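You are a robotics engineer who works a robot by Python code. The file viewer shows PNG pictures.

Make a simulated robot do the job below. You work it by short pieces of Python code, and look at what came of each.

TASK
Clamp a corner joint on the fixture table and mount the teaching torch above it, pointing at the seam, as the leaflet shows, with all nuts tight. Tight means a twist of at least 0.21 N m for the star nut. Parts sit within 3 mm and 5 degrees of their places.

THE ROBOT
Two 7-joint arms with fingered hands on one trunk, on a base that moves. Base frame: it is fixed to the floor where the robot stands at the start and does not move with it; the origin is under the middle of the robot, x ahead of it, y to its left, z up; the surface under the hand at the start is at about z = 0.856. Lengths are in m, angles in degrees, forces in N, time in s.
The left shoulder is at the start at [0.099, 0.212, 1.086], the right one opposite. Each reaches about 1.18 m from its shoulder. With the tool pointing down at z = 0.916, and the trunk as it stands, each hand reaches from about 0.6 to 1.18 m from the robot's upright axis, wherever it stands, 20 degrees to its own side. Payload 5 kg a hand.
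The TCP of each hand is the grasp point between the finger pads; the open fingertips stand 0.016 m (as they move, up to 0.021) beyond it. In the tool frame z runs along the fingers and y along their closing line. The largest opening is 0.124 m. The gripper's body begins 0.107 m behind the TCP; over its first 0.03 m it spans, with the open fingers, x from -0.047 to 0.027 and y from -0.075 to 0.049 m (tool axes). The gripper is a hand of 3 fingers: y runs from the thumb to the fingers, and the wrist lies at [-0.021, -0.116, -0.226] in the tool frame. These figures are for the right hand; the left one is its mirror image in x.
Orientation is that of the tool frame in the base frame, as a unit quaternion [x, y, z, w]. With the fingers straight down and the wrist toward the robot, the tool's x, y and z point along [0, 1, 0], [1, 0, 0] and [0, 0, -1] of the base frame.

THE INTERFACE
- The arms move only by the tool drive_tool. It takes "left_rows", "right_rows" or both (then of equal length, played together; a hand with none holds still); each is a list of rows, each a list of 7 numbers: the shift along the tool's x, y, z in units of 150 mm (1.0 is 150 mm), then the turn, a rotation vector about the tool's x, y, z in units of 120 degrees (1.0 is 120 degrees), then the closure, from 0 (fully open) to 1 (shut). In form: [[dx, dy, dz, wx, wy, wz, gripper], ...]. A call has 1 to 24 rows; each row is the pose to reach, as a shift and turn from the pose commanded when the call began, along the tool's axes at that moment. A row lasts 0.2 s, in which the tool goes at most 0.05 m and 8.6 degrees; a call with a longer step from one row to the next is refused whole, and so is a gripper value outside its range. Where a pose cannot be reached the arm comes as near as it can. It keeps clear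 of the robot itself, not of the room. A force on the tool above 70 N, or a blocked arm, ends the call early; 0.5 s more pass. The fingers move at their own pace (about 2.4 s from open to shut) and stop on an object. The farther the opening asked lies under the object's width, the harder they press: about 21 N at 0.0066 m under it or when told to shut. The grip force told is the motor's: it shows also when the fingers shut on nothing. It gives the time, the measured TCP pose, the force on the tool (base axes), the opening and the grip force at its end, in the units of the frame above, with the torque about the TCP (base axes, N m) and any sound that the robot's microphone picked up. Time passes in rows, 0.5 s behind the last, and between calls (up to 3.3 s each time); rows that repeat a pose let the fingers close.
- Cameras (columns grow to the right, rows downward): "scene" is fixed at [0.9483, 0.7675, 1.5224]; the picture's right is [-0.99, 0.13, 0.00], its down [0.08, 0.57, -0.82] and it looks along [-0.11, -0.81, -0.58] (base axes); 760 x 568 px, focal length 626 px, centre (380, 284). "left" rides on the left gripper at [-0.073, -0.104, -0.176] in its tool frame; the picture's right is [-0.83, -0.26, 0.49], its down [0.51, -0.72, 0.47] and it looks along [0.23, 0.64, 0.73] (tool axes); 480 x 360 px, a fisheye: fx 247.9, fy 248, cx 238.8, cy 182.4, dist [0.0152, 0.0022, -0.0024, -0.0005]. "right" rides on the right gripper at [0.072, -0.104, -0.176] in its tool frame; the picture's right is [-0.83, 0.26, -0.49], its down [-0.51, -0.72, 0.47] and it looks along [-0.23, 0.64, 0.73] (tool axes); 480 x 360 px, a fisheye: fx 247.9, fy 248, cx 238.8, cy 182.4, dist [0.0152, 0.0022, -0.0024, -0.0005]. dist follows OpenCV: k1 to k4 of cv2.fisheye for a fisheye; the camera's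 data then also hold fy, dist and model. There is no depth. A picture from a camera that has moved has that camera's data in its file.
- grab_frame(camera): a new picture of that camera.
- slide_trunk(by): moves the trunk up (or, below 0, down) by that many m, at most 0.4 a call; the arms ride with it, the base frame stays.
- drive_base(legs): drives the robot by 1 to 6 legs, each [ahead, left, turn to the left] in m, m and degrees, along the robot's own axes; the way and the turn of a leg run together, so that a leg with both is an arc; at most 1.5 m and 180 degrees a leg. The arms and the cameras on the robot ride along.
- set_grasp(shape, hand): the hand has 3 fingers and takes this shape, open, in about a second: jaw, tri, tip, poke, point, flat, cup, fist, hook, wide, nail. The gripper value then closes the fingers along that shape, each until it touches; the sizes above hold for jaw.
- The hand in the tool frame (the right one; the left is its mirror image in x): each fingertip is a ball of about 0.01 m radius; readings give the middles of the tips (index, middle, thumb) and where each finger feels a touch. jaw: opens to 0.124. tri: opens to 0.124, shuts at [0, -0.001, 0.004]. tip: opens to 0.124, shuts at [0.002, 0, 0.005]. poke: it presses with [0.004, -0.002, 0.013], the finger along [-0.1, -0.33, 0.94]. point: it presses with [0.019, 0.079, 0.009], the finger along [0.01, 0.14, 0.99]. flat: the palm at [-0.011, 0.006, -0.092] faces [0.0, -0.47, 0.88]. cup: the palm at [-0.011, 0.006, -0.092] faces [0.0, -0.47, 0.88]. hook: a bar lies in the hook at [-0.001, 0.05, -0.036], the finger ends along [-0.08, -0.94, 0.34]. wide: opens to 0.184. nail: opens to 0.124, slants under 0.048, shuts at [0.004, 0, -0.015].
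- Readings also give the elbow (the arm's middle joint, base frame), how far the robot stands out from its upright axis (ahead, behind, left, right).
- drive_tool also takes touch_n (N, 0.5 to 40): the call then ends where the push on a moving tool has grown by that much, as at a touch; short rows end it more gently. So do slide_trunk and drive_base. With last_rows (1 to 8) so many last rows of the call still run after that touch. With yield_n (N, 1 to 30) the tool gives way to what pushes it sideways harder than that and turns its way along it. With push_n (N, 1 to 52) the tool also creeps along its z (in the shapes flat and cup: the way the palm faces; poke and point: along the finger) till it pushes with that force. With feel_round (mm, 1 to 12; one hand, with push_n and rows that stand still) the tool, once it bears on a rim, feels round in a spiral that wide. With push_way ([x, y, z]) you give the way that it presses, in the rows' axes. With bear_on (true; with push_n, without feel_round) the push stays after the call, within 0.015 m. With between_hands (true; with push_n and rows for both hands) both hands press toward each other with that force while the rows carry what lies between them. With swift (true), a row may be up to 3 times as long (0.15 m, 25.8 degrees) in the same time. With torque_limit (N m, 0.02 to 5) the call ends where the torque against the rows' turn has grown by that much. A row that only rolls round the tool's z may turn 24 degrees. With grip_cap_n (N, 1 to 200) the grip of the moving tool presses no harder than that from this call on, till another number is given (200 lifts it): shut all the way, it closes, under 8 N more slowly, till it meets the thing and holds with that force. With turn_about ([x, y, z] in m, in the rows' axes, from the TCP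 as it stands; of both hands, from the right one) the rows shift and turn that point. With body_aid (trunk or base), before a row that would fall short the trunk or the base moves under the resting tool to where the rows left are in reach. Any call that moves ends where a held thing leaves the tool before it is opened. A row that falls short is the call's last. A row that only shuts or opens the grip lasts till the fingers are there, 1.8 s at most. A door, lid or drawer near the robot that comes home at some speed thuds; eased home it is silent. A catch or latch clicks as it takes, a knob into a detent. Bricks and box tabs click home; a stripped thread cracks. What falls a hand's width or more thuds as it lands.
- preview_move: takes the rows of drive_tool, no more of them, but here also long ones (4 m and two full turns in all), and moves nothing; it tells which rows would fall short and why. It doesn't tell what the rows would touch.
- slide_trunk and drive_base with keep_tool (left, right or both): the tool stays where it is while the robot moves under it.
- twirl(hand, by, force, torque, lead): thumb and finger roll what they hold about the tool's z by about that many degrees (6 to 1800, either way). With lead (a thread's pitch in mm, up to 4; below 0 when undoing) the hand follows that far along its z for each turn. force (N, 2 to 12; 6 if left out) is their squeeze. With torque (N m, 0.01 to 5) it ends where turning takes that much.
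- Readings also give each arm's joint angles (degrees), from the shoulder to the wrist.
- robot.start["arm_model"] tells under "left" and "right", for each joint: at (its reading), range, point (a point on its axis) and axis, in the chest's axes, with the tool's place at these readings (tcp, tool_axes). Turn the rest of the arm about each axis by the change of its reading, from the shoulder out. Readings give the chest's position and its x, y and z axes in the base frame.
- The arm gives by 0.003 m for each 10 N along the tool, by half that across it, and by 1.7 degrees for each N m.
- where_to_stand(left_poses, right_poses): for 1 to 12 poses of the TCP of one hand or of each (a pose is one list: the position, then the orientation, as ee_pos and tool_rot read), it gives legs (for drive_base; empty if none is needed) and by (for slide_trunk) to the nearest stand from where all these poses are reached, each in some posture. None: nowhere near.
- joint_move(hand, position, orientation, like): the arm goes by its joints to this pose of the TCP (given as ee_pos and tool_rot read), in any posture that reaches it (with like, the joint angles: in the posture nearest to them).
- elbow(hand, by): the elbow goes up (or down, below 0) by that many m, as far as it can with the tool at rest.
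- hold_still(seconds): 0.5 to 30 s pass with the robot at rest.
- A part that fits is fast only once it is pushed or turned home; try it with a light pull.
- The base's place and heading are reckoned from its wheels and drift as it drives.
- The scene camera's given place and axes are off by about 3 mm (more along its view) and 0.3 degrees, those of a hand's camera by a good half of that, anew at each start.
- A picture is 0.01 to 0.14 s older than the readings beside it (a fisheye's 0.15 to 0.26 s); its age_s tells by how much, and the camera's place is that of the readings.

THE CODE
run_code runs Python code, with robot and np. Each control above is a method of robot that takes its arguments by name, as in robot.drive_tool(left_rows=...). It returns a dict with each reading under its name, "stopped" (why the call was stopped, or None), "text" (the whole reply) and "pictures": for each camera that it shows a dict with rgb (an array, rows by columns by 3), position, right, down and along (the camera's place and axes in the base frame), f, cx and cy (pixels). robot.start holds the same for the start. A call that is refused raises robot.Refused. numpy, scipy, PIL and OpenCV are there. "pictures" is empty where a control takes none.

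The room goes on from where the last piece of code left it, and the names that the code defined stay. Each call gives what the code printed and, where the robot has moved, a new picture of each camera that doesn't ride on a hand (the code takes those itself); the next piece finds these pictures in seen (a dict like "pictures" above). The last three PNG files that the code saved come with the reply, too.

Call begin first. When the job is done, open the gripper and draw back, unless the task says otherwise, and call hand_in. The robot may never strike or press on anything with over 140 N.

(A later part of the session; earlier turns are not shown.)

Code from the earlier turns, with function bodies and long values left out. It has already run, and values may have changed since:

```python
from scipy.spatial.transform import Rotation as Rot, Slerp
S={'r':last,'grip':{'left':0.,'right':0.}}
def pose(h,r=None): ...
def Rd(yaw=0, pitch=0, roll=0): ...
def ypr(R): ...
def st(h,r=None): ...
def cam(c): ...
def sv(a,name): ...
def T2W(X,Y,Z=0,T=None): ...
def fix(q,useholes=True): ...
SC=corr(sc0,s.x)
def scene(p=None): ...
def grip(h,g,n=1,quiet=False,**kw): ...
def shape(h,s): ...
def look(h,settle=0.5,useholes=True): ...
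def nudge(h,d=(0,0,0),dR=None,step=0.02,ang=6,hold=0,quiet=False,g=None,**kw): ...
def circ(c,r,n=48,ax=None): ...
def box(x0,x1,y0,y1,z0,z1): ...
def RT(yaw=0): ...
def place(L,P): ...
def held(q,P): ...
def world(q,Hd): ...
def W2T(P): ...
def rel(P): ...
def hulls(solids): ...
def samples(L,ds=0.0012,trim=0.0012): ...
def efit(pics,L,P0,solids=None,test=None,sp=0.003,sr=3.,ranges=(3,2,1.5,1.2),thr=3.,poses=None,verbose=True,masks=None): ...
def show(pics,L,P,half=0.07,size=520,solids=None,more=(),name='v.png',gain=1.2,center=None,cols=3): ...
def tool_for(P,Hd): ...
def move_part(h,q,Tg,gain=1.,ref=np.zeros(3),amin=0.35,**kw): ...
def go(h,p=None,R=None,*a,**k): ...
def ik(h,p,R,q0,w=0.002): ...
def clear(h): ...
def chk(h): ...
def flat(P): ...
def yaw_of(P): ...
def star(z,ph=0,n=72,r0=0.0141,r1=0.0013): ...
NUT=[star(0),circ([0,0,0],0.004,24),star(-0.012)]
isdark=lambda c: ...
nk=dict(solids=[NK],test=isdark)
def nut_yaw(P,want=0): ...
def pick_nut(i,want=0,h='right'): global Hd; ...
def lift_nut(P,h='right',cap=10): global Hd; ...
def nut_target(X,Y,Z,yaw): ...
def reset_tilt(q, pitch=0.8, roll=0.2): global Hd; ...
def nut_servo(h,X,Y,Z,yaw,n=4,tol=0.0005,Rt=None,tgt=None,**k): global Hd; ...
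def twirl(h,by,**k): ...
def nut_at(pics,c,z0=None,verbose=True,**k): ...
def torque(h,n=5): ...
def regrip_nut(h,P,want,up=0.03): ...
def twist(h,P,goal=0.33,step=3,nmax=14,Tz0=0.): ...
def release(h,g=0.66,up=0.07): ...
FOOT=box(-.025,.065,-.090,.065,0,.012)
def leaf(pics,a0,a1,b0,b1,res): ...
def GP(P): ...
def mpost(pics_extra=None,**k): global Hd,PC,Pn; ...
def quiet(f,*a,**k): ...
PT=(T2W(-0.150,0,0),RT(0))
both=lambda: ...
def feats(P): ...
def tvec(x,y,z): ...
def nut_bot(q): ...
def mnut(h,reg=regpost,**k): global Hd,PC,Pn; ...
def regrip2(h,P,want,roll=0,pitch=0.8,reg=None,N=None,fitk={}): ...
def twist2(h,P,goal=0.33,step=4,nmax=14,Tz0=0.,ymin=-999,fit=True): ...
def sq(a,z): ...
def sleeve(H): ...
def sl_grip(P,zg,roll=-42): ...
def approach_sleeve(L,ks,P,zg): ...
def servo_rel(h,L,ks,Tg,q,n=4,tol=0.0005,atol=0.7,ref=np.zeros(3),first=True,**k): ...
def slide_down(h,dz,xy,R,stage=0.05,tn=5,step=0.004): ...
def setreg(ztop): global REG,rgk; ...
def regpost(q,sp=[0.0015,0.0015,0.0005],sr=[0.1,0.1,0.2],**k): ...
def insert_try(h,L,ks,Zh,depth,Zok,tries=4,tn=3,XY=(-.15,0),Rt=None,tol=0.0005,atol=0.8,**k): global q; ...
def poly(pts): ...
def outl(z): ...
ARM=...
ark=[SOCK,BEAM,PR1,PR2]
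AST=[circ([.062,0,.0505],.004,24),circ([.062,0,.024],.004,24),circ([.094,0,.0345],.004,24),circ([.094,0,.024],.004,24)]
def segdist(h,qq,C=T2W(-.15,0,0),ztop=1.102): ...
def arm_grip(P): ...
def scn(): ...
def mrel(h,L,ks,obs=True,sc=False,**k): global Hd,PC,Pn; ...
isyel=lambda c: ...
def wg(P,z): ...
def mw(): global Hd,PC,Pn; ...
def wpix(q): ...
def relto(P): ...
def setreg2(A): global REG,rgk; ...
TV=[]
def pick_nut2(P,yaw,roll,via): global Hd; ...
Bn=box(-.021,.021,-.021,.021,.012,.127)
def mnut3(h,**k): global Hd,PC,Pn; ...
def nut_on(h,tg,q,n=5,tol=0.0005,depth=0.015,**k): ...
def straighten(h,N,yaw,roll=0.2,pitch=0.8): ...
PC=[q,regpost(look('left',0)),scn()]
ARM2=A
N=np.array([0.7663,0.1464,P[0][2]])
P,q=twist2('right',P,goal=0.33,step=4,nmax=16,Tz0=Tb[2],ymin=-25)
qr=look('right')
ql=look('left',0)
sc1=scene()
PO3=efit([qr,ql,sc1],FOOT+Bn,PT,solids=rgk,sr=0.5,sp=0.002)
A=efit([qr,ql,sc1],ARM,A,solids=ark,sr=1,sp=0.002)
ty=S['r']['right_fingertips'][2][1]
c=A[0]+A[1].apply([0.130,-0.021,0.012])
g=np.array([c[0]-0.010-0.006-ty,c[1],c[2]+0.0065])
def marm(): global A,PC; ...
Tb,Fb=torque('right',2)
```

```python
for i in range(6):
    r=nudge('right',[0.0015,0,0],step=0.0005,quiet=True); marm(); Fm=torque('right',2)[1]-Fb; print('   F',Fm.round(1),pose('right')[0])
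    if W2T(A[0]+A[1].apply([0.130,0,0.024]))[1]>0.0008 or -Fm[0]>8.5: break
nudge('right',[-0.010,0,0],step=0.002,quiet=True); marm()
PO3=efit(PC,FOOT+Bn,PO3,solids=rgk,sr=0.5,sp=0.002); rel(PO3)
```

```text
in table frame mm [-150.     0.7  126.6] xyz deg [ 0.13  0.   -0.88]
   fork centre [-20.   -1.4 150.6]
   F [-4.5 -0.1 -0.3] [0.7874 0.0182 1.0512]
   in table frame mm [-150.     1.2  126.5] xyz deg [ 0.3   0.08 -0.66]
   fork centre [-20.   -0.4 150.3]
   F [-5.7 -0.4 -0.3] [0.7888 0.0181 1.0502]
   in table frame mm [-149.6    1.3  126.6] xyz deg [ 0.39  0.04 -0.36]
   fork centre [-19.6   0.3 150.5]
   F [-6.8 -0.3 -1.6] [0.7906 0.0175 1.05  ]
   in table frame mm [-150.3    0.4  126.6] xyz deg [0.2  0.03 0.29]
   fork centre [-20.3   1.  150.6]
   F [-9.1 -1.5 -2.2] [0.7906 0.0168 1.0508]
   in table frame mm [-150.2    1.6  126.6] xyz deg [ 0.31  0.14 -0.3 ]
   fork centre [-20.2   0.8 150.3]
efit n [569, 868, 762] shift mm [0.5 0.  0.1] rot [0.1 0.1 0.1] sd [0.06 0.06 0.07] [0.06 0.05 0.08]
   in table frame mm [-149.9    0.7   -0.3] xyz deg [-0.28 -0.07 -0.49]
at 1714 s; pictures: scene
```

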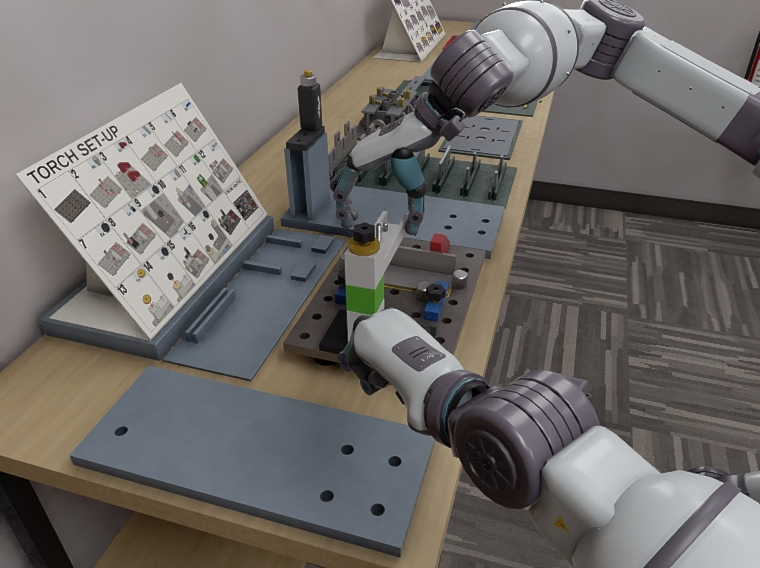

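```python
nudge('right',[0,0,0.11],step=0.015,touch_n=5,quiet=True)
qr=look('right'); ql=look('left',0); sc1=scene()
A=efit([qr,ql,sc1],ARM,A,solids=ark,sr=1,sp=0.002); rel(A); ARM3=A
TB=box(-.0165,.088,-.020,.020,0,.012)
def rsq(cx,a,r,z,n=4):
    pts=[]
    for k,(sx,sy) in enumerate([(1,1),(-1,1),(-1,-1),(1,-1)]):
        for t in np.linspace(0,90,n): pts.append([cx+sx*(a-r)+r*np.cos(np.radians(t+90*k)),sy*(a-r)+r*np.sin(np.radians(t+90*k)),z])
    return np.array(pts+pts[:1])
BODY=[rsq(.068,.017,.005,.012),rsq(.068,.017,.005,.103)]
COLL=[circ([.068,0,.103],.015,32),circ([.068,0,.119],.015,32)]
THO=[circ([0,0,.012],.0044,24),circ([.032,0,.012],.0044,24)]
NOZ=[poly([[.068,0,0],[.068,0,-.057],[.144,0,-.131]])]
TOR=TB+THO+[COLL[1]]; tok=[TB,BODY,COLL]
pics=TV+[sc1]
PTo=efit(pics,TOR,(np.array([1.0432,-0.2632,1.0245]),Rot.from_euler('z',-90,degrees=True)),solids=tok,sr=[0.3,0.3,2],sp=0.002); print(PTo[0],yaw_of(PTo))
show(pics,TOR,PTo,solids=tok,half=0.15,size=800,cols=2,gain=1.5,more=[place(BODY+NOZ,PTo)],center=np.array([1.043,-0.32,1.025]))
q0=np.array(S['r']['right_joint angles'],float)
for p in ([1.044,-0.331,1.19],[1.044,-0.331,1.115],[1.044,-0.345,1.21],[0.77,-0.04,1.24],[0.766,0.017,1.145]):
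    q0,e=ik('right',np.array(p),Rd(0,0.5),q0); print(p,q0.round(0),round(e,4))
```

```text
look right 608 holes 1 est tcp [0.7842 0.0167 1.1611] [-0.05  0.2   0.37] read [0.7847 0.0166 1.1611]
look left 609 holes 2 est tcp [0.7016 0.342  1.032 ] [-32.15  33.46   0.17] read [0.7017 0.342  1.032 ]
efit n [737, 689, 713] shift mm [-1.2  0.4  0.7] rot [-0.2  0.9 -0.2] sd [0.04 0.07 0.07] [0.06 0.12 0.04]
   in table frame mm [-150.5    0.3  127.1] xyz deg [-0.58 -0.09 -0.51]
efit n [370, 351, 348, 408] shift mm [-0.1  0.7 -0.1] rot [ 0.1 -1.1  0.6] sd [0.16 0.12 0.09] [0.12 0.16 0.22]
[ 1.043  -0.2624  1.0245] 0.5973530210680309
[1.044, -0.331, 1.19] [144.  26. -84.  36.  82. -75.  10.] 0.0
[1.044, -0.331, 1.115] [140.  32. -85.  47.  81. -71.  16.] 0.0
[1.044, -0.345, 1.21] [146.  25. -84.  31.  83. -76.   6.] 0.0
[0.77, -0.04, 1.24] [154.  32. -83.  94.  82. -92.  62.] 0.0
[0.766, 0.017, 1.145] [149.  29. -86. 100.  77. -89.  71.] 0.0
at 1720 s; pictures: scene, v.png
```

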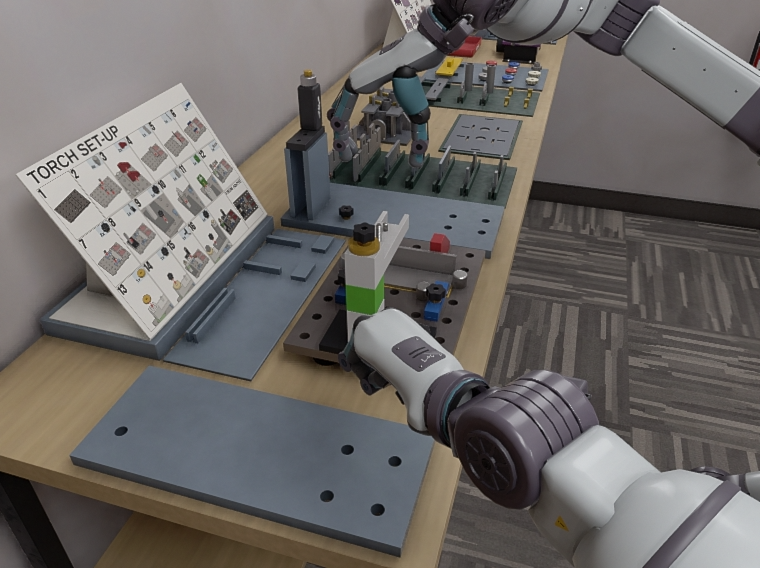

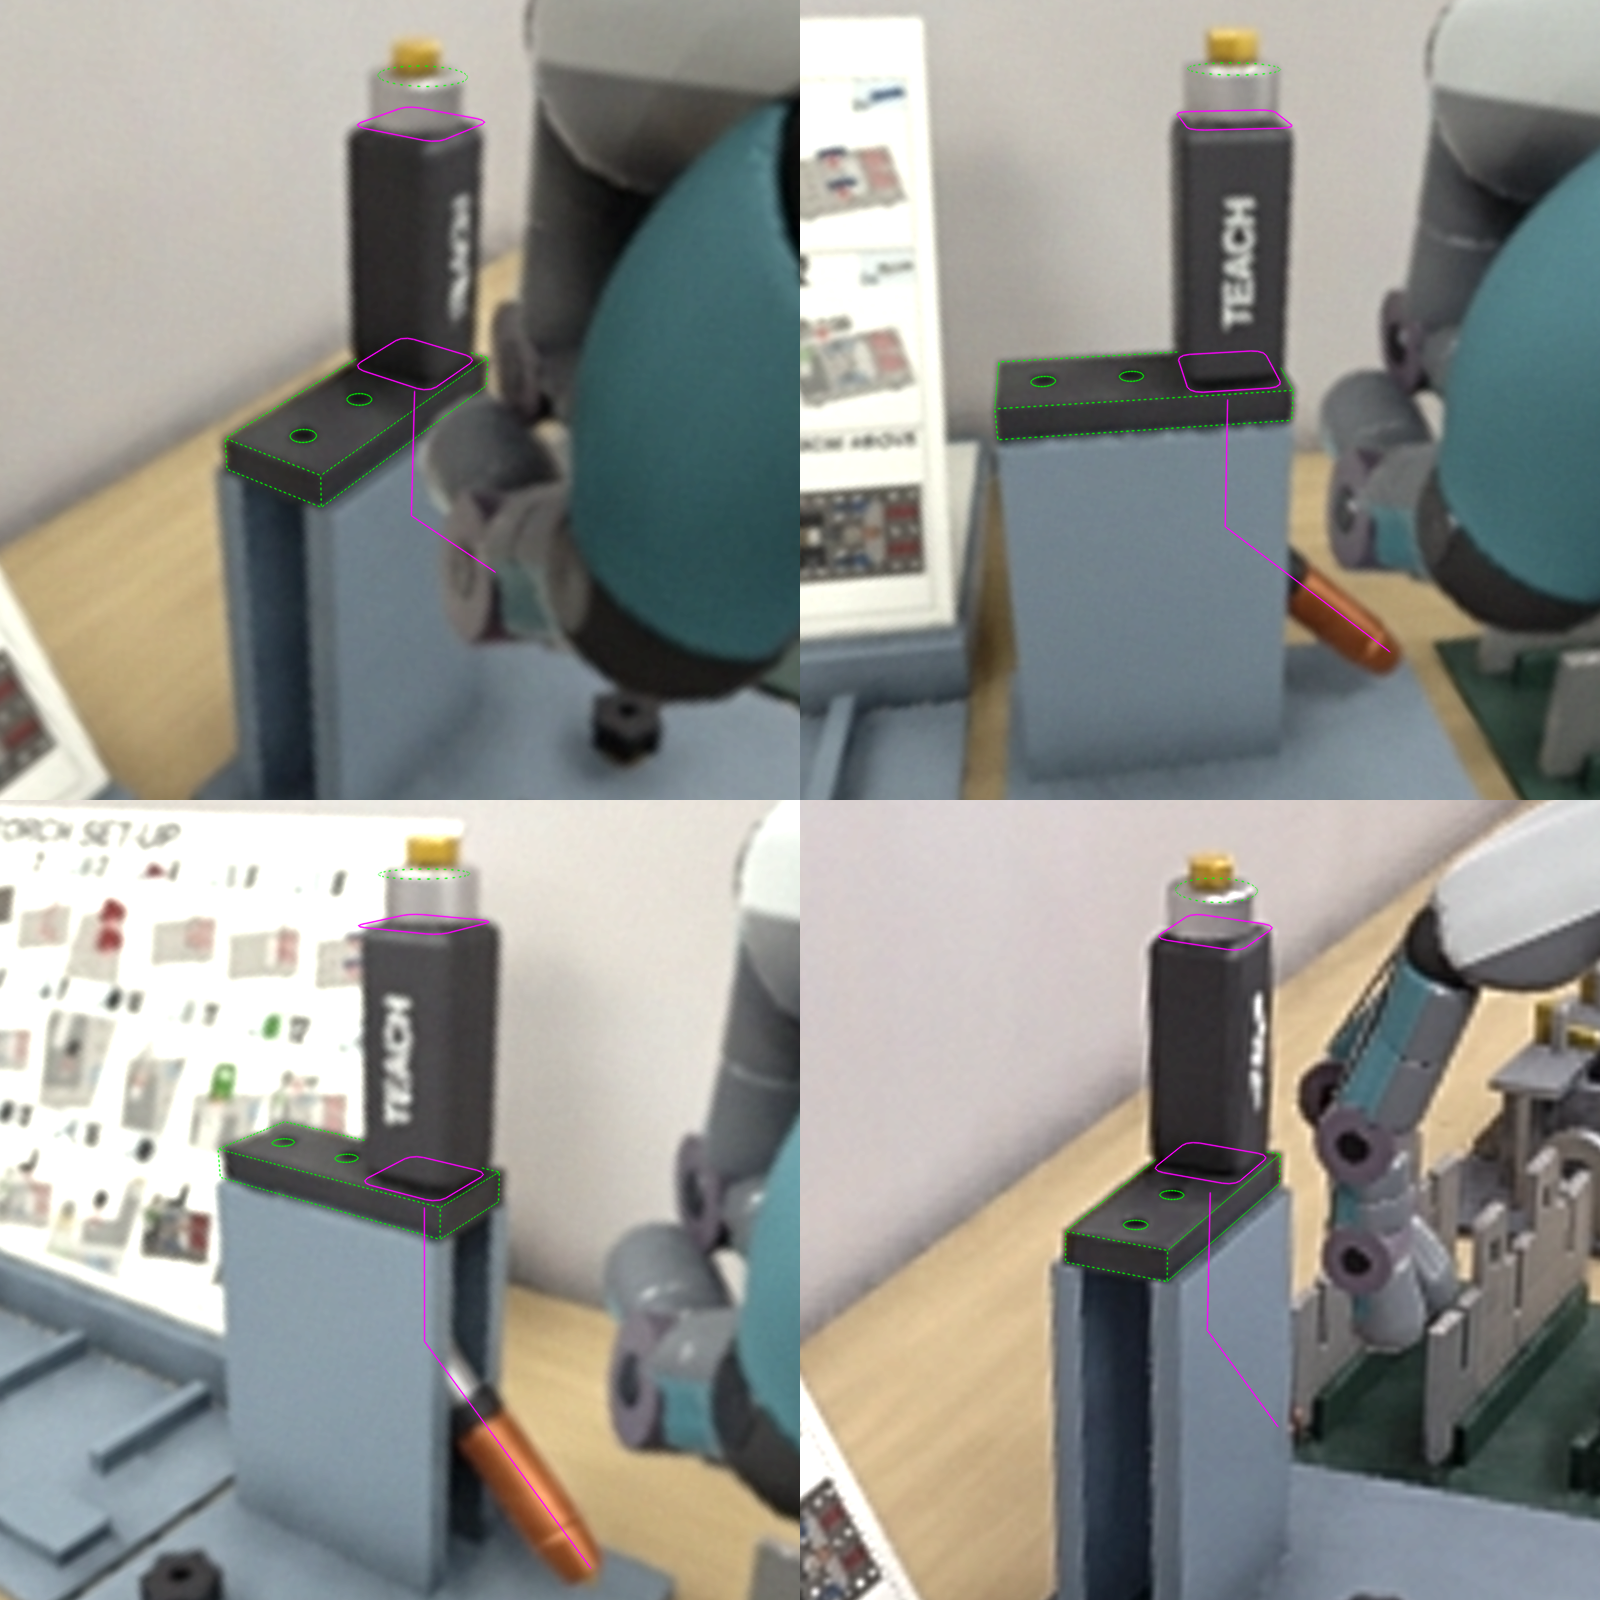

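```python
BODY=[rsq(.068,.018,.005,.012,5),rsq(.068,.018,.005,.102,5)]
prof=BODY[0][:-1,:2]
BV=[poly([[x,y,.020],[x,y,.094]]) for x,y in prof]
BODYs=[rsq(.068,.0176,.005,.012,5),rsq(.068,.0176,.005,.102,5)]
TOR=TB+THO+BV; tok=[TB,BODYs]
def tmask(p,P):
    o=P[1].inv().apply(p['position']-P[0])[:2]; d=prof-o; c=np.array([.068,0])-o
    a=np.arctan2(c[0]*d[:,1]-c[1]*d[:,0],d@c); keep=prof[[a.argmin(),a.argmax()]]
    def m(Aw):
        L=P[1].inv().apply(Aw-P[0]); onb=(L[:,2]>0.016)
        dd=np.linalg.norm(L[:,None,:2]-prof[None],axis=2).argmin(1)
        return ~onb|np.isin(dd,[a.argmin(),a.argmax()])
    return m
def tfit(pics,P0,ranges=(3,2,1.5,1.2),**k):
    P=P0
    for rg in ((ranges[0],),ranges[1:]):
        # masks are made in the part's frame, so follow the estimate
        P=efit_m(pics,P,rg,**k)
    return P
def efit_m(pics,P,rg,verbose=False,**k):
    Ls=[]
    # per picture: base edges plus that picture's two outline edges of the body
    idx=[]
    for p in pics:
        o=P[1].inv().apply(p['position']-P[0])[:2]; d=prof-o; c=np.array([.068,0])-o
        a=np.arctan2(c[0]*d[:,1]-c[1]*d[:,0],d@c); idx.append({int(a.argmin()),int(a.argmax())})
    use=sorted(set().union(*idx)); L=TB+THO+[BV[i] for i in use]
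    Pm,_=samples(L); Hs=hulls(tok)
    tag=np.array([-1 if q_[2]<0.016 else int(np.linalg.norm(prof-q_[:2],axis=1).argmin()) for q_ in Pm])
    class M:
        def __init__(s,p,ix): s.p=p; s.ix=ix
        def __call__(s,Aw):
            Pc=sys._getframe(1).f_locals['v']; t=tag[Pc]; return (t<0)|np.isin(t,list(s.ix))
    return efit(pics,L,P,solids=tok,ranges=rg,masks=[M(p,ix) for p,ix in zip(pics,idx)],verbose=verbose,test=lambda c:c.max(1)<95,**k)
import sys
PTo=tfit(pics,(np.array([1.0432,-0.2628,1.0245]),Rot.from_euler('z',-89.6,degrees=True)),sr=[1,1,2],sp=0.002,verbose=True); print(PTo[0],PTo[1].as_euler('xyz',degrees=True))
show(pics,TB+THO,PTo,solids=tok,half=0.085,size=600,cols=2,gain=1.5,more=[place(BODY+BV[::4],PTo)],center=np.array([1.043,-0.305,1.075]))
```

```text
efit n [489, 463, 497, 486] shift mm [ 0.6  0.3 -0.4] rot [ 0.2 -0.7  1.1] sd [0.11 0.08 0.1 ] [0.11 0.16 0.18]
efit n [468, 443, 454, 485] shift mm [-0. -0. -0.] rot [ 0.  -0.1  0. ] sd [0.11 0.08 0.1 ] [0.11 0.16 0.18]
[ 1.0431 -0.2624  1.0243] [  0.773    0.2354 -88.444 ]
at 1720 s; pictures: v.png
```

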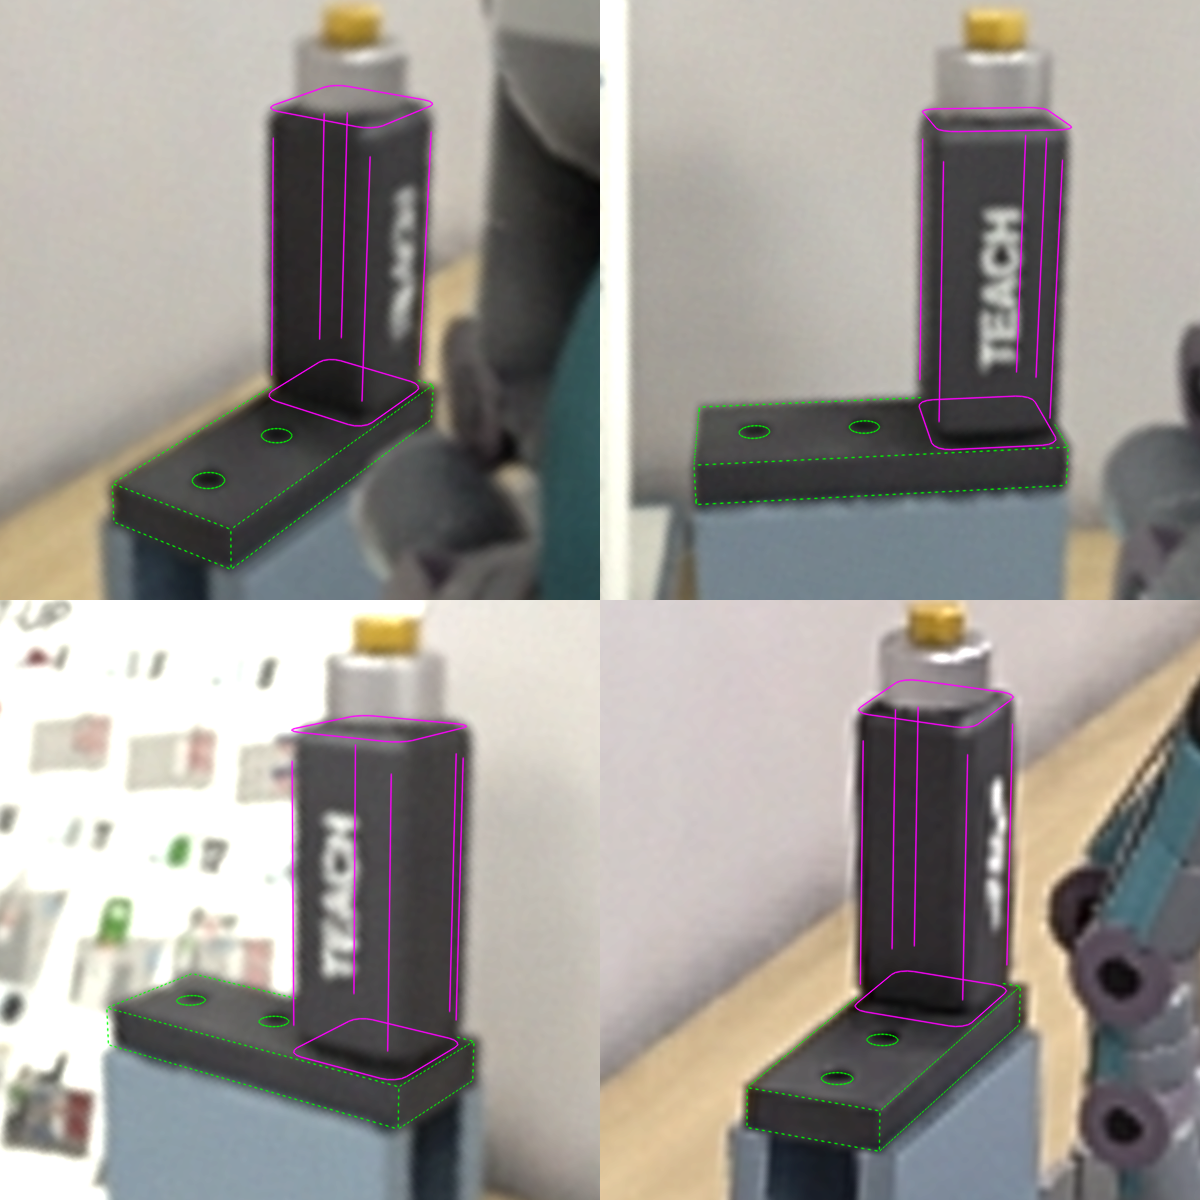

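```python
PTo=(PTo[0],Rot.from_euler('z',-89.2,degrees=True))
def tor_grip(P):
    Rg=Rd(yaw_of(P),0.5,0); g=P[0]+P[1].apply([0.068,0,0.082]); return g+[0,0,0.006],Rg
g,Rg=tor_grip(PTo)
go('right',[0.92,-0.25,1.20],Rg,g=0.53,step=0.03,quiet=True)
go('right',g+[0,0,0.078],Rg,step=0.015,touch_n=5)
kt=dict(sr=[0.3,0.3,1.5],sp=[0.002,0.002,0.0005])
for dz in (0.035,0,0):
    q=look('right'); P=tfit([q,scene()],PTo,**kt); g,Rg=tor_grip(P); e=g+[0,0,dz]-q['ep']; print(P[0],round(yaw_of(P),2),'e',e)
    if dz==0 and np.abs(e).max()<0.001: break
    r=nudge('right',np.where(abs(e)<0.003,0.8*e,e),dR=Rg*q['eR'].inv(),step=0.004,touch_n=3.5,quiet=True)
    if r['stopped']: break
q=look('right'); P=tfit([q,scene()],PTo,**kt); print('err',tor_grip(P)[0]-q['ep'])
show([q,scene()],TB+THO,P,solids=tok,half=0.10,size=700,gain=1.5,more=[place(BODY,P)],center=np.array([1.043,-0.315,1.085]))
```

```text
right t 1729.6 p [ 1.0433 -0.3309  1.1929] ypr [ 1.1  0.7 -0. ] F [-0.6  0.3  0.1] T [-0.   -0.04  0.01] w 0.0578 gf 0.1 elb [ 0.52 -0.39  1.25] q [145.1, 26.3, -84.4, 35.8, 83.1, -75.3, 8.5]  
look right 610 holes 1 est tcp [ 1.0437 -0.3305  1.1916] [ 1.14  0.74 -0.09] read [ 1.0436 -0.3309  1.1927]
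[ 1.0427 -0.2634  1.0244] 0.53 e [-0.0002 -0.0001 -0.0435]
look right 611 holes 1 est tcp [ 1.0452 -0.3299  1.1485] [ 0.59  0.65 -0.03] read [ 1.045  -0.3303  1.1491]
[ 1.0421 -0.2635  1.0245] 0.86 e [-0.0015 -0.0011 -0.0356]
look right 612 holes 1 est tcp [ 1.0438 -0.3314  1.1122] [0.58 0.43 0.42] read [ 1.043  -0.3311  1.1121]
[ 1.0424 -0.2635  1.0244] 1.05 e [0.0001 0.0005 0.0007]
look right 613 holes 1 est tcp [ 1.0438 -0.3314  1.1122] [0.59 0.43 0.41] read [ 1.043  -0.3311  1.1121]
err [0.0002 0.0004 0.0005]
at 1737 s; pictures: scene, v.png
```

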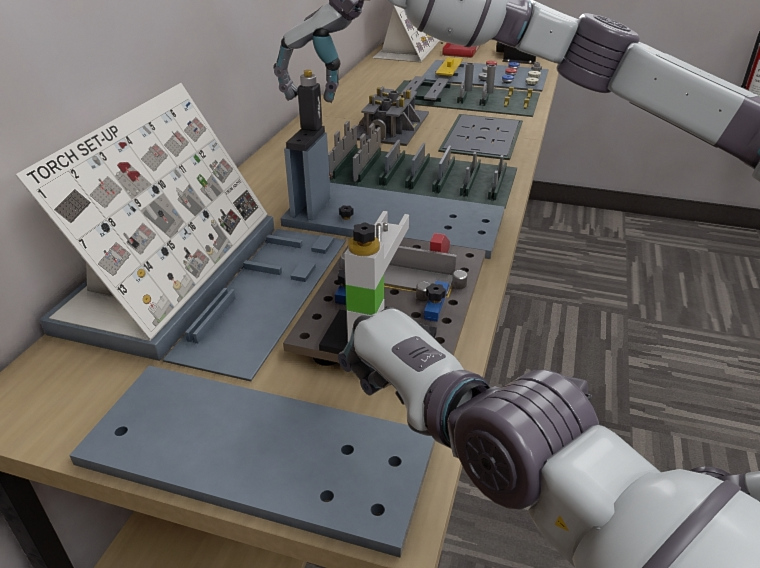

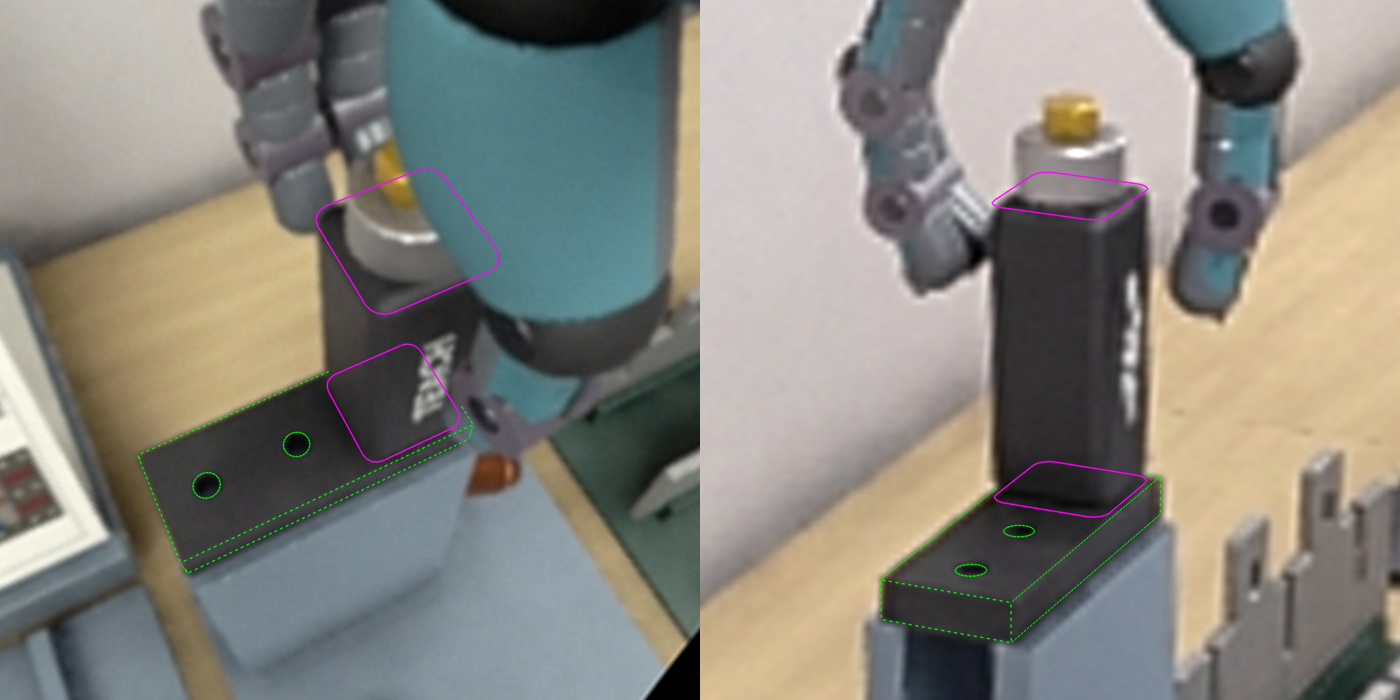

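```python
T0,F0=torque('right',3)
grip('right',0.67,2,quiet=True,grip_cap_n=20); grip('right',1.0,4,grip_cap_n=20)
kt2=dict(sr=2,sp=0.002)
q=look('right'); P=tfit([q,scene()],P,**kt2); rel(P); Hd=held(q,P)
nudge('right',[0,0,0.012],step=0.0015,quiet=True,hold=2); chk('right')
q=look('right'); P=tfit([q,scene()],world(q,Hd),ranges=(5,3,2,1.5),**kt2); rel(P); Hd=held(q,P); print(Hd[0],Hd[1].as_euler('xyz',degrees=True))
T1,F1=torque('right',3); print(T1-T0,F1-F0)
show([q,scene()],TB+THO,P,solids=tok,half=0.10,size=700,gain=1.5,more=[place(BODY,P)],center=np.array([1.043,-0.315,1.085]))
```

```text
right t 1742.1 p [ 1.0428 -0.3324  1.1119] ypr [0.6 0.4 0.4] F [0.9 1.1 0.3] T [ 0.01 -0.04 -0.01] w 0.0335 gf 19.9 elb [ 0.51 -0.44  1.21] q [138.9, 32.0, -84.1, 47.0, 80.3, -71.0, 15.3]  
   tips [[0.0128, 0.0261, 0.0051], [-0.0123, 0.0253, 0.0055], [0.0, -0.0261, 0.0032]] ['right_touch: [[0.0131, 0.0191, 0.0052], [-0.0118, 0.0186, 0.0051], [-0.0003, -0.0194, 0.0032]]']
look right 614 holes 1 est tcp [ 1.0436 -0.332   1.1119] [0.57 0.42 0.41] read [ 1.0428 -0.3321  1.1119]
   in table frame mm [263.1 273.1 120.4] xyz deg [-0.3  -0.46  0.51]
   w 0.0328 [[0.0139, 0.0189, 0.0044], [-0.0118, 0.0192, 0.005], [-0.0013, -0.019, 0.0027]]
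look right 615 holes 1 est tcp [ 1.0435 -0.331   1.1251] [0.56 0.42 0.43] read [ 1.0435 -0.3313  1.1254]
   in table frame mm [261.9 273.2 133.2] xyz deg [-0.66 -0.02  0.35]
[ 0.0673 -0.002   0.0884] [178.9234   0.4499 179.7881]
[-0.0309  0.0114 -0.0067] [ 0.4337  0.493  -5.1   ]
at 1747 s; pictures: scene, v.png
```

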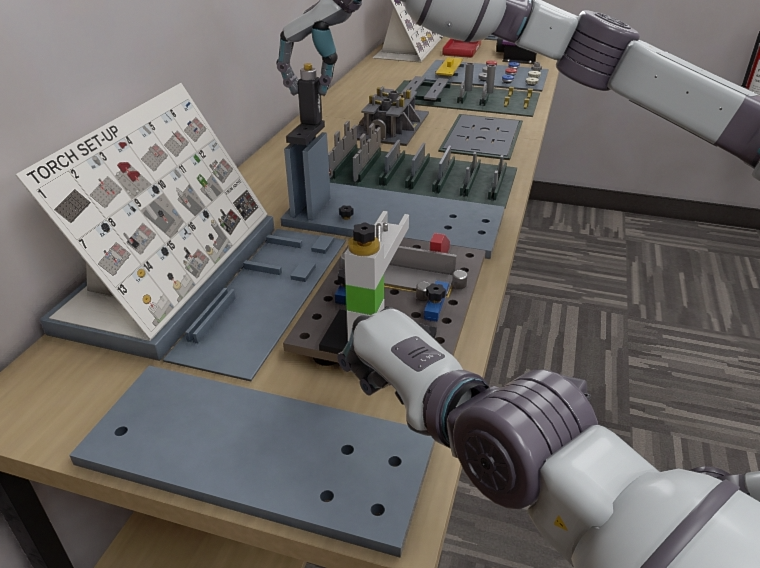

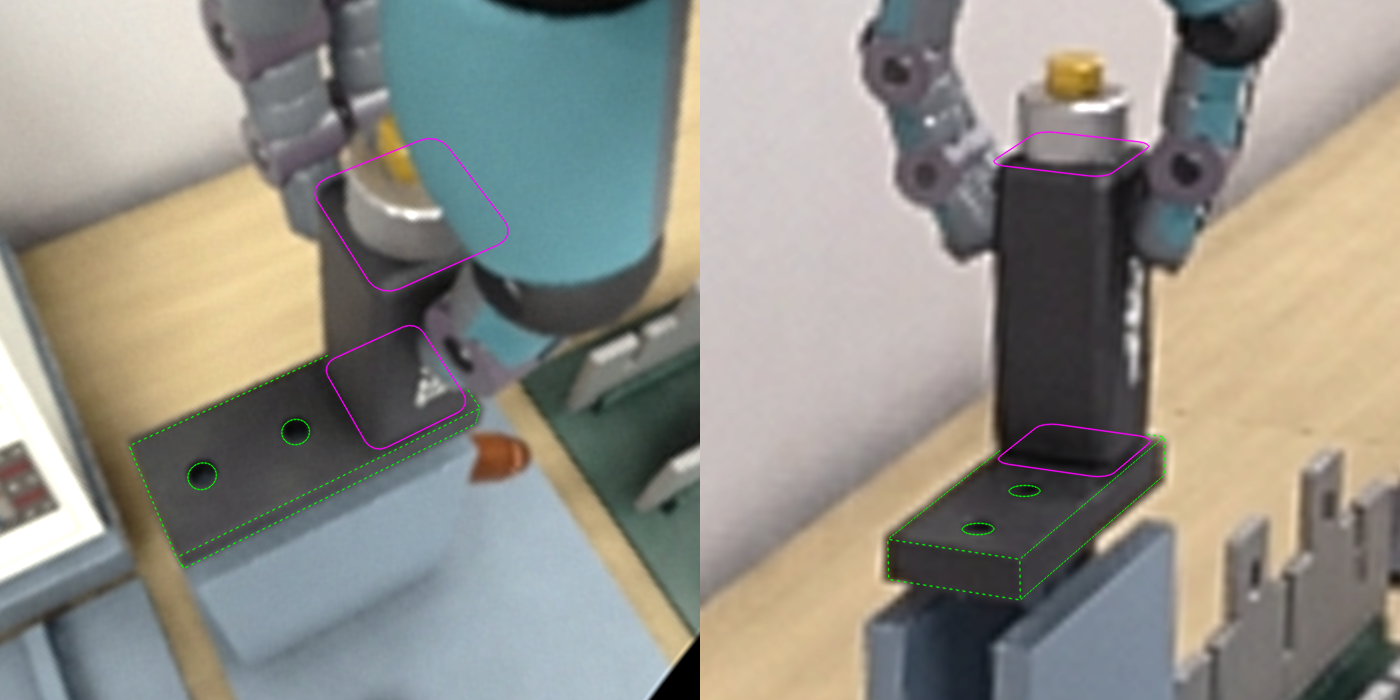

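```python
r=nudge('right',[0,0,0.065],step=0.005,touch_n=3.5)
if not r['stopped']:
    r=nudge('right',[0,-0.035,0.015],step=0.005,touch_n=3.5)
if not r['stopped']:
    q=look('right'); show([q,scene()],TB+THO,world(q,Hd),solids=tok,half=0.16,size=600,gain=1.5,more=[place(BODY+NOZ,world(q,Hd))],name='v2.png')
    nudge('right',[-0.12,0,0.02],step=0.012,quiet=True); chk('right')
    TT=(A[0]+A[1].apply([0.062,0,0.024]),flat(A)[1])
    Tg=(TT[0]+tvec(0.05,0,0.095),TT[1]); p,R=tool_for(Tg,Hd); print(p,ypr(R))
    go('right',[p[0],-0.22,p[2]],R,step=0.018,quiet=True); go('right',p,R,step=0.015); chk('right'); clear('right')
    qr=look('right'); ql=look('left',0); sv(ql['rgb'],'l.png')
    Pn=tfit([qr,ql,scene()],world(qr,Hd),ranges=(5,3,2,1.5),**kt2); rel(Pn); Hd=held(qr,Pn)
    show([qr,ql,scene()],TB+THO,Pn,solids=tok,half=0.16,size=600,gain=1.3,more=[place(BODY+NOZ,Pn),place(ARM+AST,A)],center=T2W(-.02,0,0.21))
```

```text
right t 1749.8 p [ 1.0434 -0.3313  1.1906] ypr [0.6 0.4 0.4] F [ 0.2 -0.4 -5.7] T [ 0.   -0.01 -0.02] w 0.0314 gf 19.7 elb [ 0.52 -0.39  1.25] q [143.1, 26.5, -81.7, 36.5, 80.7, -75.6, 9.5]  
    ['right_touch: [[0.0127, 0.0189, 0.0049], [-0.0124, 0.0192, 0.0048], [0.0008, -0.0194, 0.0044]]']
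right t 1751.8 p [ 1.0427 -0.3655  1.2062] ypr [0.6 0.4 0.4] F [ 0.4  0.2 -6. ] T [0. 0. 0.] w 0.0314 gf 19.6 elb [ 0.52 -0.39  1.25] q [144.1, 25.5, -80.2, 30.0, 80.9, -76.3, 3.9]  
    ['right_touch: [[0.0127, 0.0193, 0.0046], [-0.0117, 0.0187, 0.0047], [0.0006, -0.0183, 0.0037]]']
look right 616 holes 1 est tcp [ 1.043  -0.3657  1.2059] [0.5  0.49 0.46] read [ 1.0426 -0.3661  1.2061]
   w 0.0314 [[0.013, 0.0187, 0.005], [-0.0121, 0.019, 0.0062], [0.0002, -0.0187, 0.0037]]
[ 0.7661 -0.0326  1.238 ] [-0.2981  1.0749  0.4538]
right t 1761.0 p [ 0.7642 -0.0343  1.2402] ypr [-0.2  1.   0.6] F [ 0.2  0.2 -4.9] T [-0.   -0.02 -0.02] w 0.0316 gf 20.5 elb [ 0.48 -0.43  1.3 ] q [151.3, 31.8, -80.4, 95.8, 80.4, -93.8, 63.3]  
    ['right_touch: [[0.0134, 0.0201, 0.0053], [-0.0123, 0.0186, 0.0049], [0.0011, -0.0188, 0.0043]]']
   w 0.0316 [[0.0134, 0.0201, 0.0053], [-0.0123, 0.0186, 0.0049], [0.0011, -0.0188, 0.0043]]
    right elbow [ 0.48 -0.43  1.3 ] wrist [ 0.64 -0.06  1.46] lowest over bench 1.276
look right 617 holes 3 est tcp [ 0.7647 -0.0336  1.2403] [-0.2   1.15  0.67] read [ 0.7643 -0.0341  1.2401]
look left 618 holes 3 est tcp [0.7016 0.3418 1.0316] [-32.22  33.41   0.19] read [0.7032 0.3415 1.0317]
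   in table frame mm [-38.5  -0.4 247.7] xyz deg [-0.    0.43 -1.43]
at 1761 s; pictures: scene, v2.png, l.png, v.png
```

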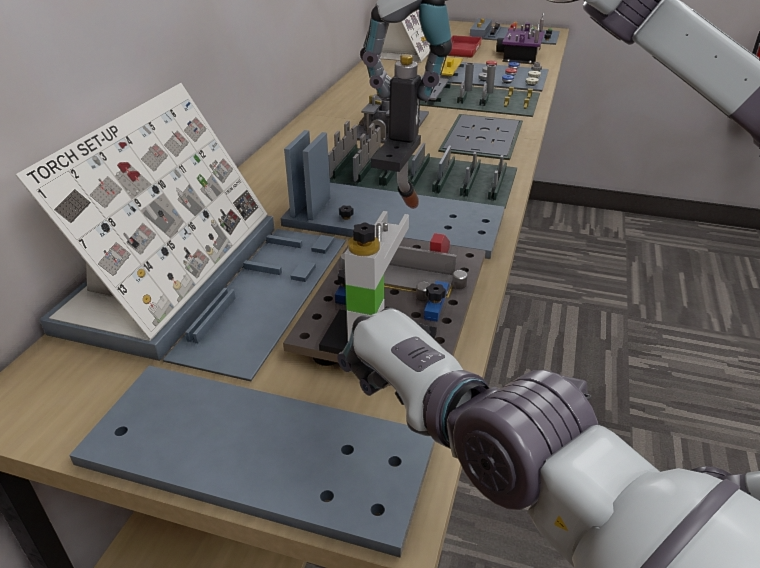

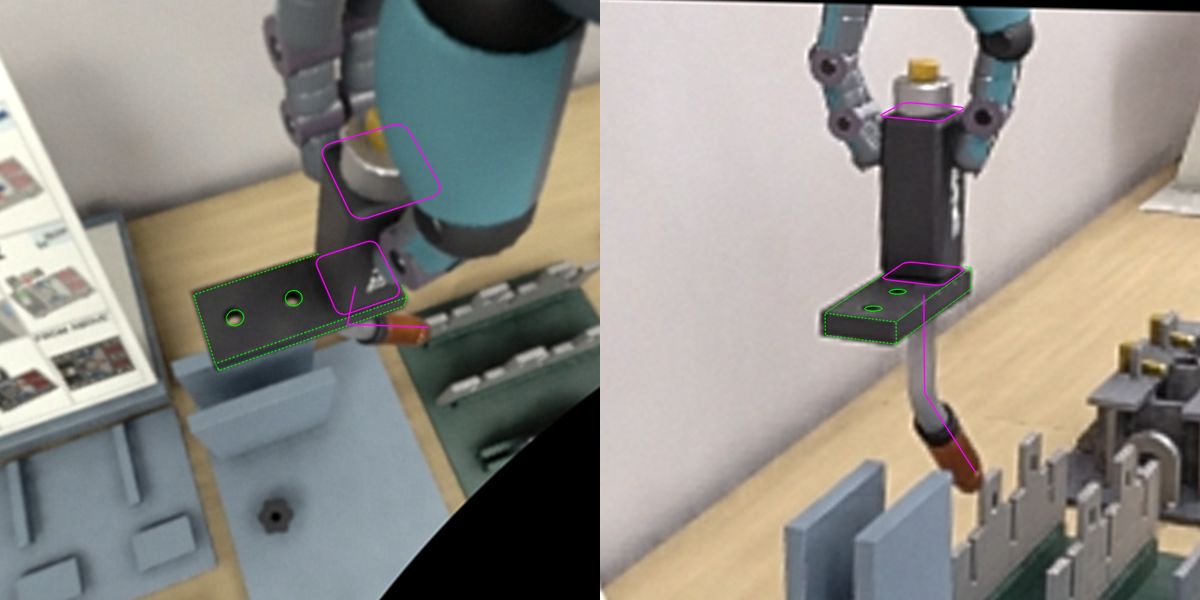

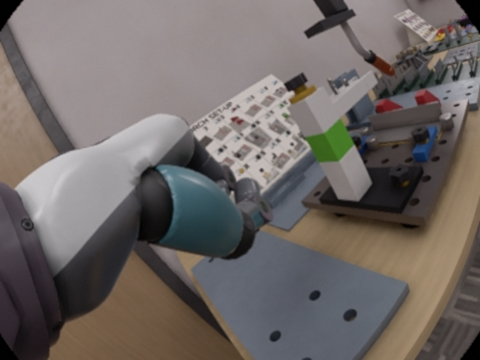

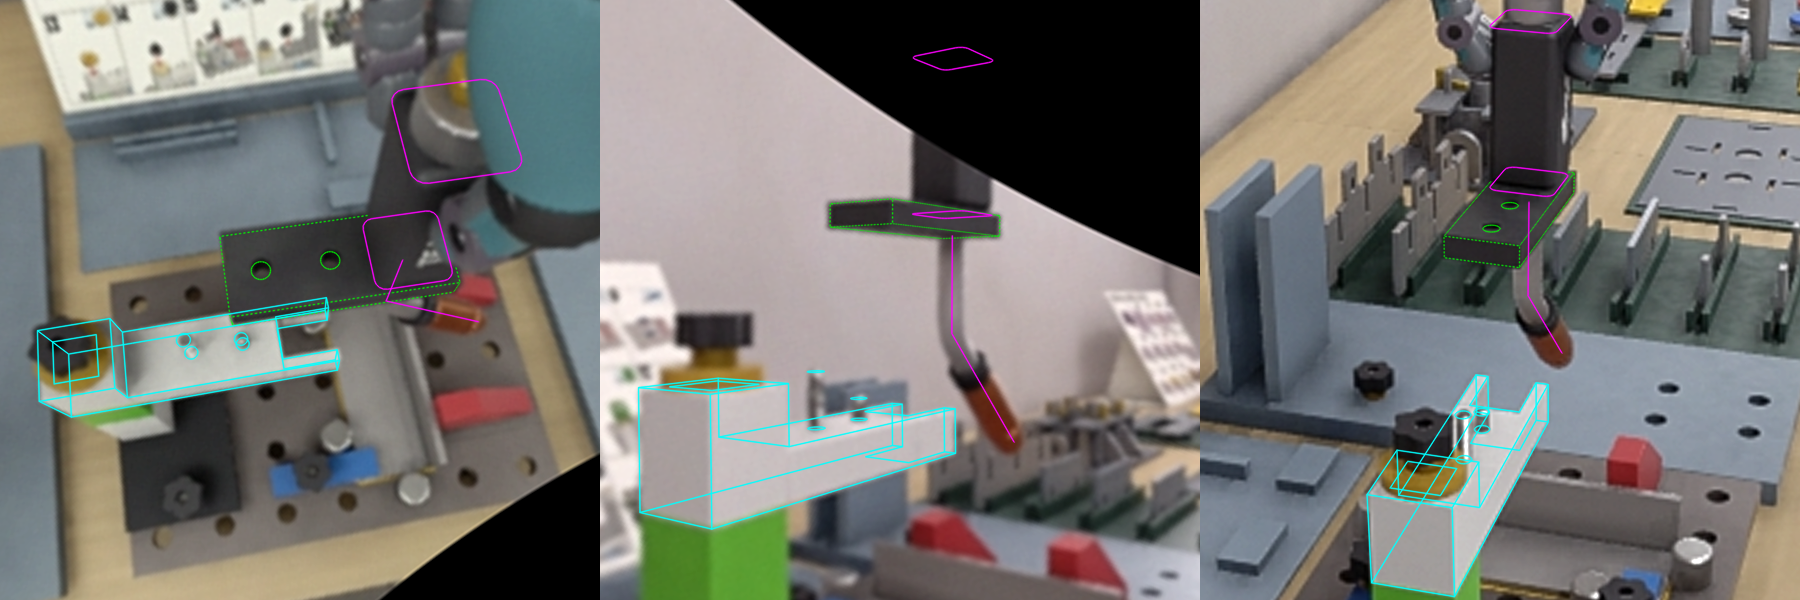

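```python
def setreg3(Po,A):
    global REG,rgk
    Ar=relto(A); Pr=relto((Po[0]*[1,1,0]+[0,0,0.904],flat(Po)[1])); REG=place(FOOT+Bn,Pr)+place(ARM,Ar); rgk=[place(FOOT,Pr),place(Bn,Pr)]+[place(s,Ar) for s in ark]
A=(T2W(-.1502,.0007,.127),RT(-0.35)); setreg3(PO3,A)
sreg=regpost(scene()); print(sreg['position']-SC['position'])
TT=(A[0]+A[1].apply([0.062,0,0.024]),A[1])
def mtor(**k):
    global Hd,Pn,PC
    q=regpost(look('right')); PC=[q,regpost(look('left',0)),scn()]
    Pn=tfit(PC,world(q,Hd),**{**dict(sr=1.5,sp=0.002,ranges=(4,3,2,1.5,1.2)),**k}); rel(Pn); Hd=held(q,Pn)
    a=TT[1].inv().apply(Pn[0]-TT[0]); b=TT[1].inv().apply(Pn[0]+Pn[1].apply([.032,0,0])-TT[0])-[.032,0,0]
    print('   hole1',(a*1e3).round(1),'hole2',(b*1e3).round(1)); return q
q=mtor()
move_part('right',q,(TT[0]+tvec(0.045,0,0.052),TT[1]),step=0.005,touch_n=3); q=mtor()
move_part('right',q,(TT[0]+tvec(0.004,0,0.042),TT[1]),step=0.004,touch_n=3); q=mtor()
show(PC,TB+THO,Pn,solids=tok,half=0.11,size=600,gain=1.3,more=[place(NOZ,Pn),place(AST,A)],center=T2W(-.04,0,0.16))
```

```text
[ 0.001  -0.0003  0.0008]
look right 619 holes 3 est tcp [ 0.7646 -0.0337  1.2404] [-0.19  1.14  0.68] read [ 0.7643 -0.0341  1.2401]
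look left 620 holes 3 est tcp [0.7014 0.342  1.0317] [-32.2   33.42   0.18] read [0.7032 0.3415 1.0317]
   in table frame mm [-38.2  -1.1 247.8] xyz deg [-0.79  0.71 -1.39]
   hole1 [50.  -1.2 96.8] hole2 [50.  -1.7 96.4]
look right 621 holes 2 est tcp [ 0.766  -0.0266  1.1952] [ 0.97  1.84 -0.1 ] read [ 0.7659 -0.0258  1.1952]
look left 622 holes 3 est tcp [0.7013 0.342  1.0317] [-32.2   33.41   0.18] read [0.7033 0.3414 1.0317]
   in table frame mm [-43.   -0.3 201.1] xyz deg [-0.63 -0.68 -0.09]
   hole1 [45.2 -0.3 50.1] hole2 [45.2 -0.2 50.5]
look right 623 holes 2 est tcp [0.7666 0.0122 1.1867] [0.91 2.45 0.64] read [0.7667 0.0124 1.1871]
look left 624 holes 3 est tcp [0.7014 0.3419 1.0317] [-32.19  33.4    0.17] read [0.7032 0.3415 1.0317]
   in table frame mm [-83.4  -0.  194.1] xyz deg [0.06 0.32 1.  ]
   hole1 [ 4.8 -0.3 43.1] hole2 [ 4.8  0.4 42.9]
at 1768 s; pictures: scene, v.png
```

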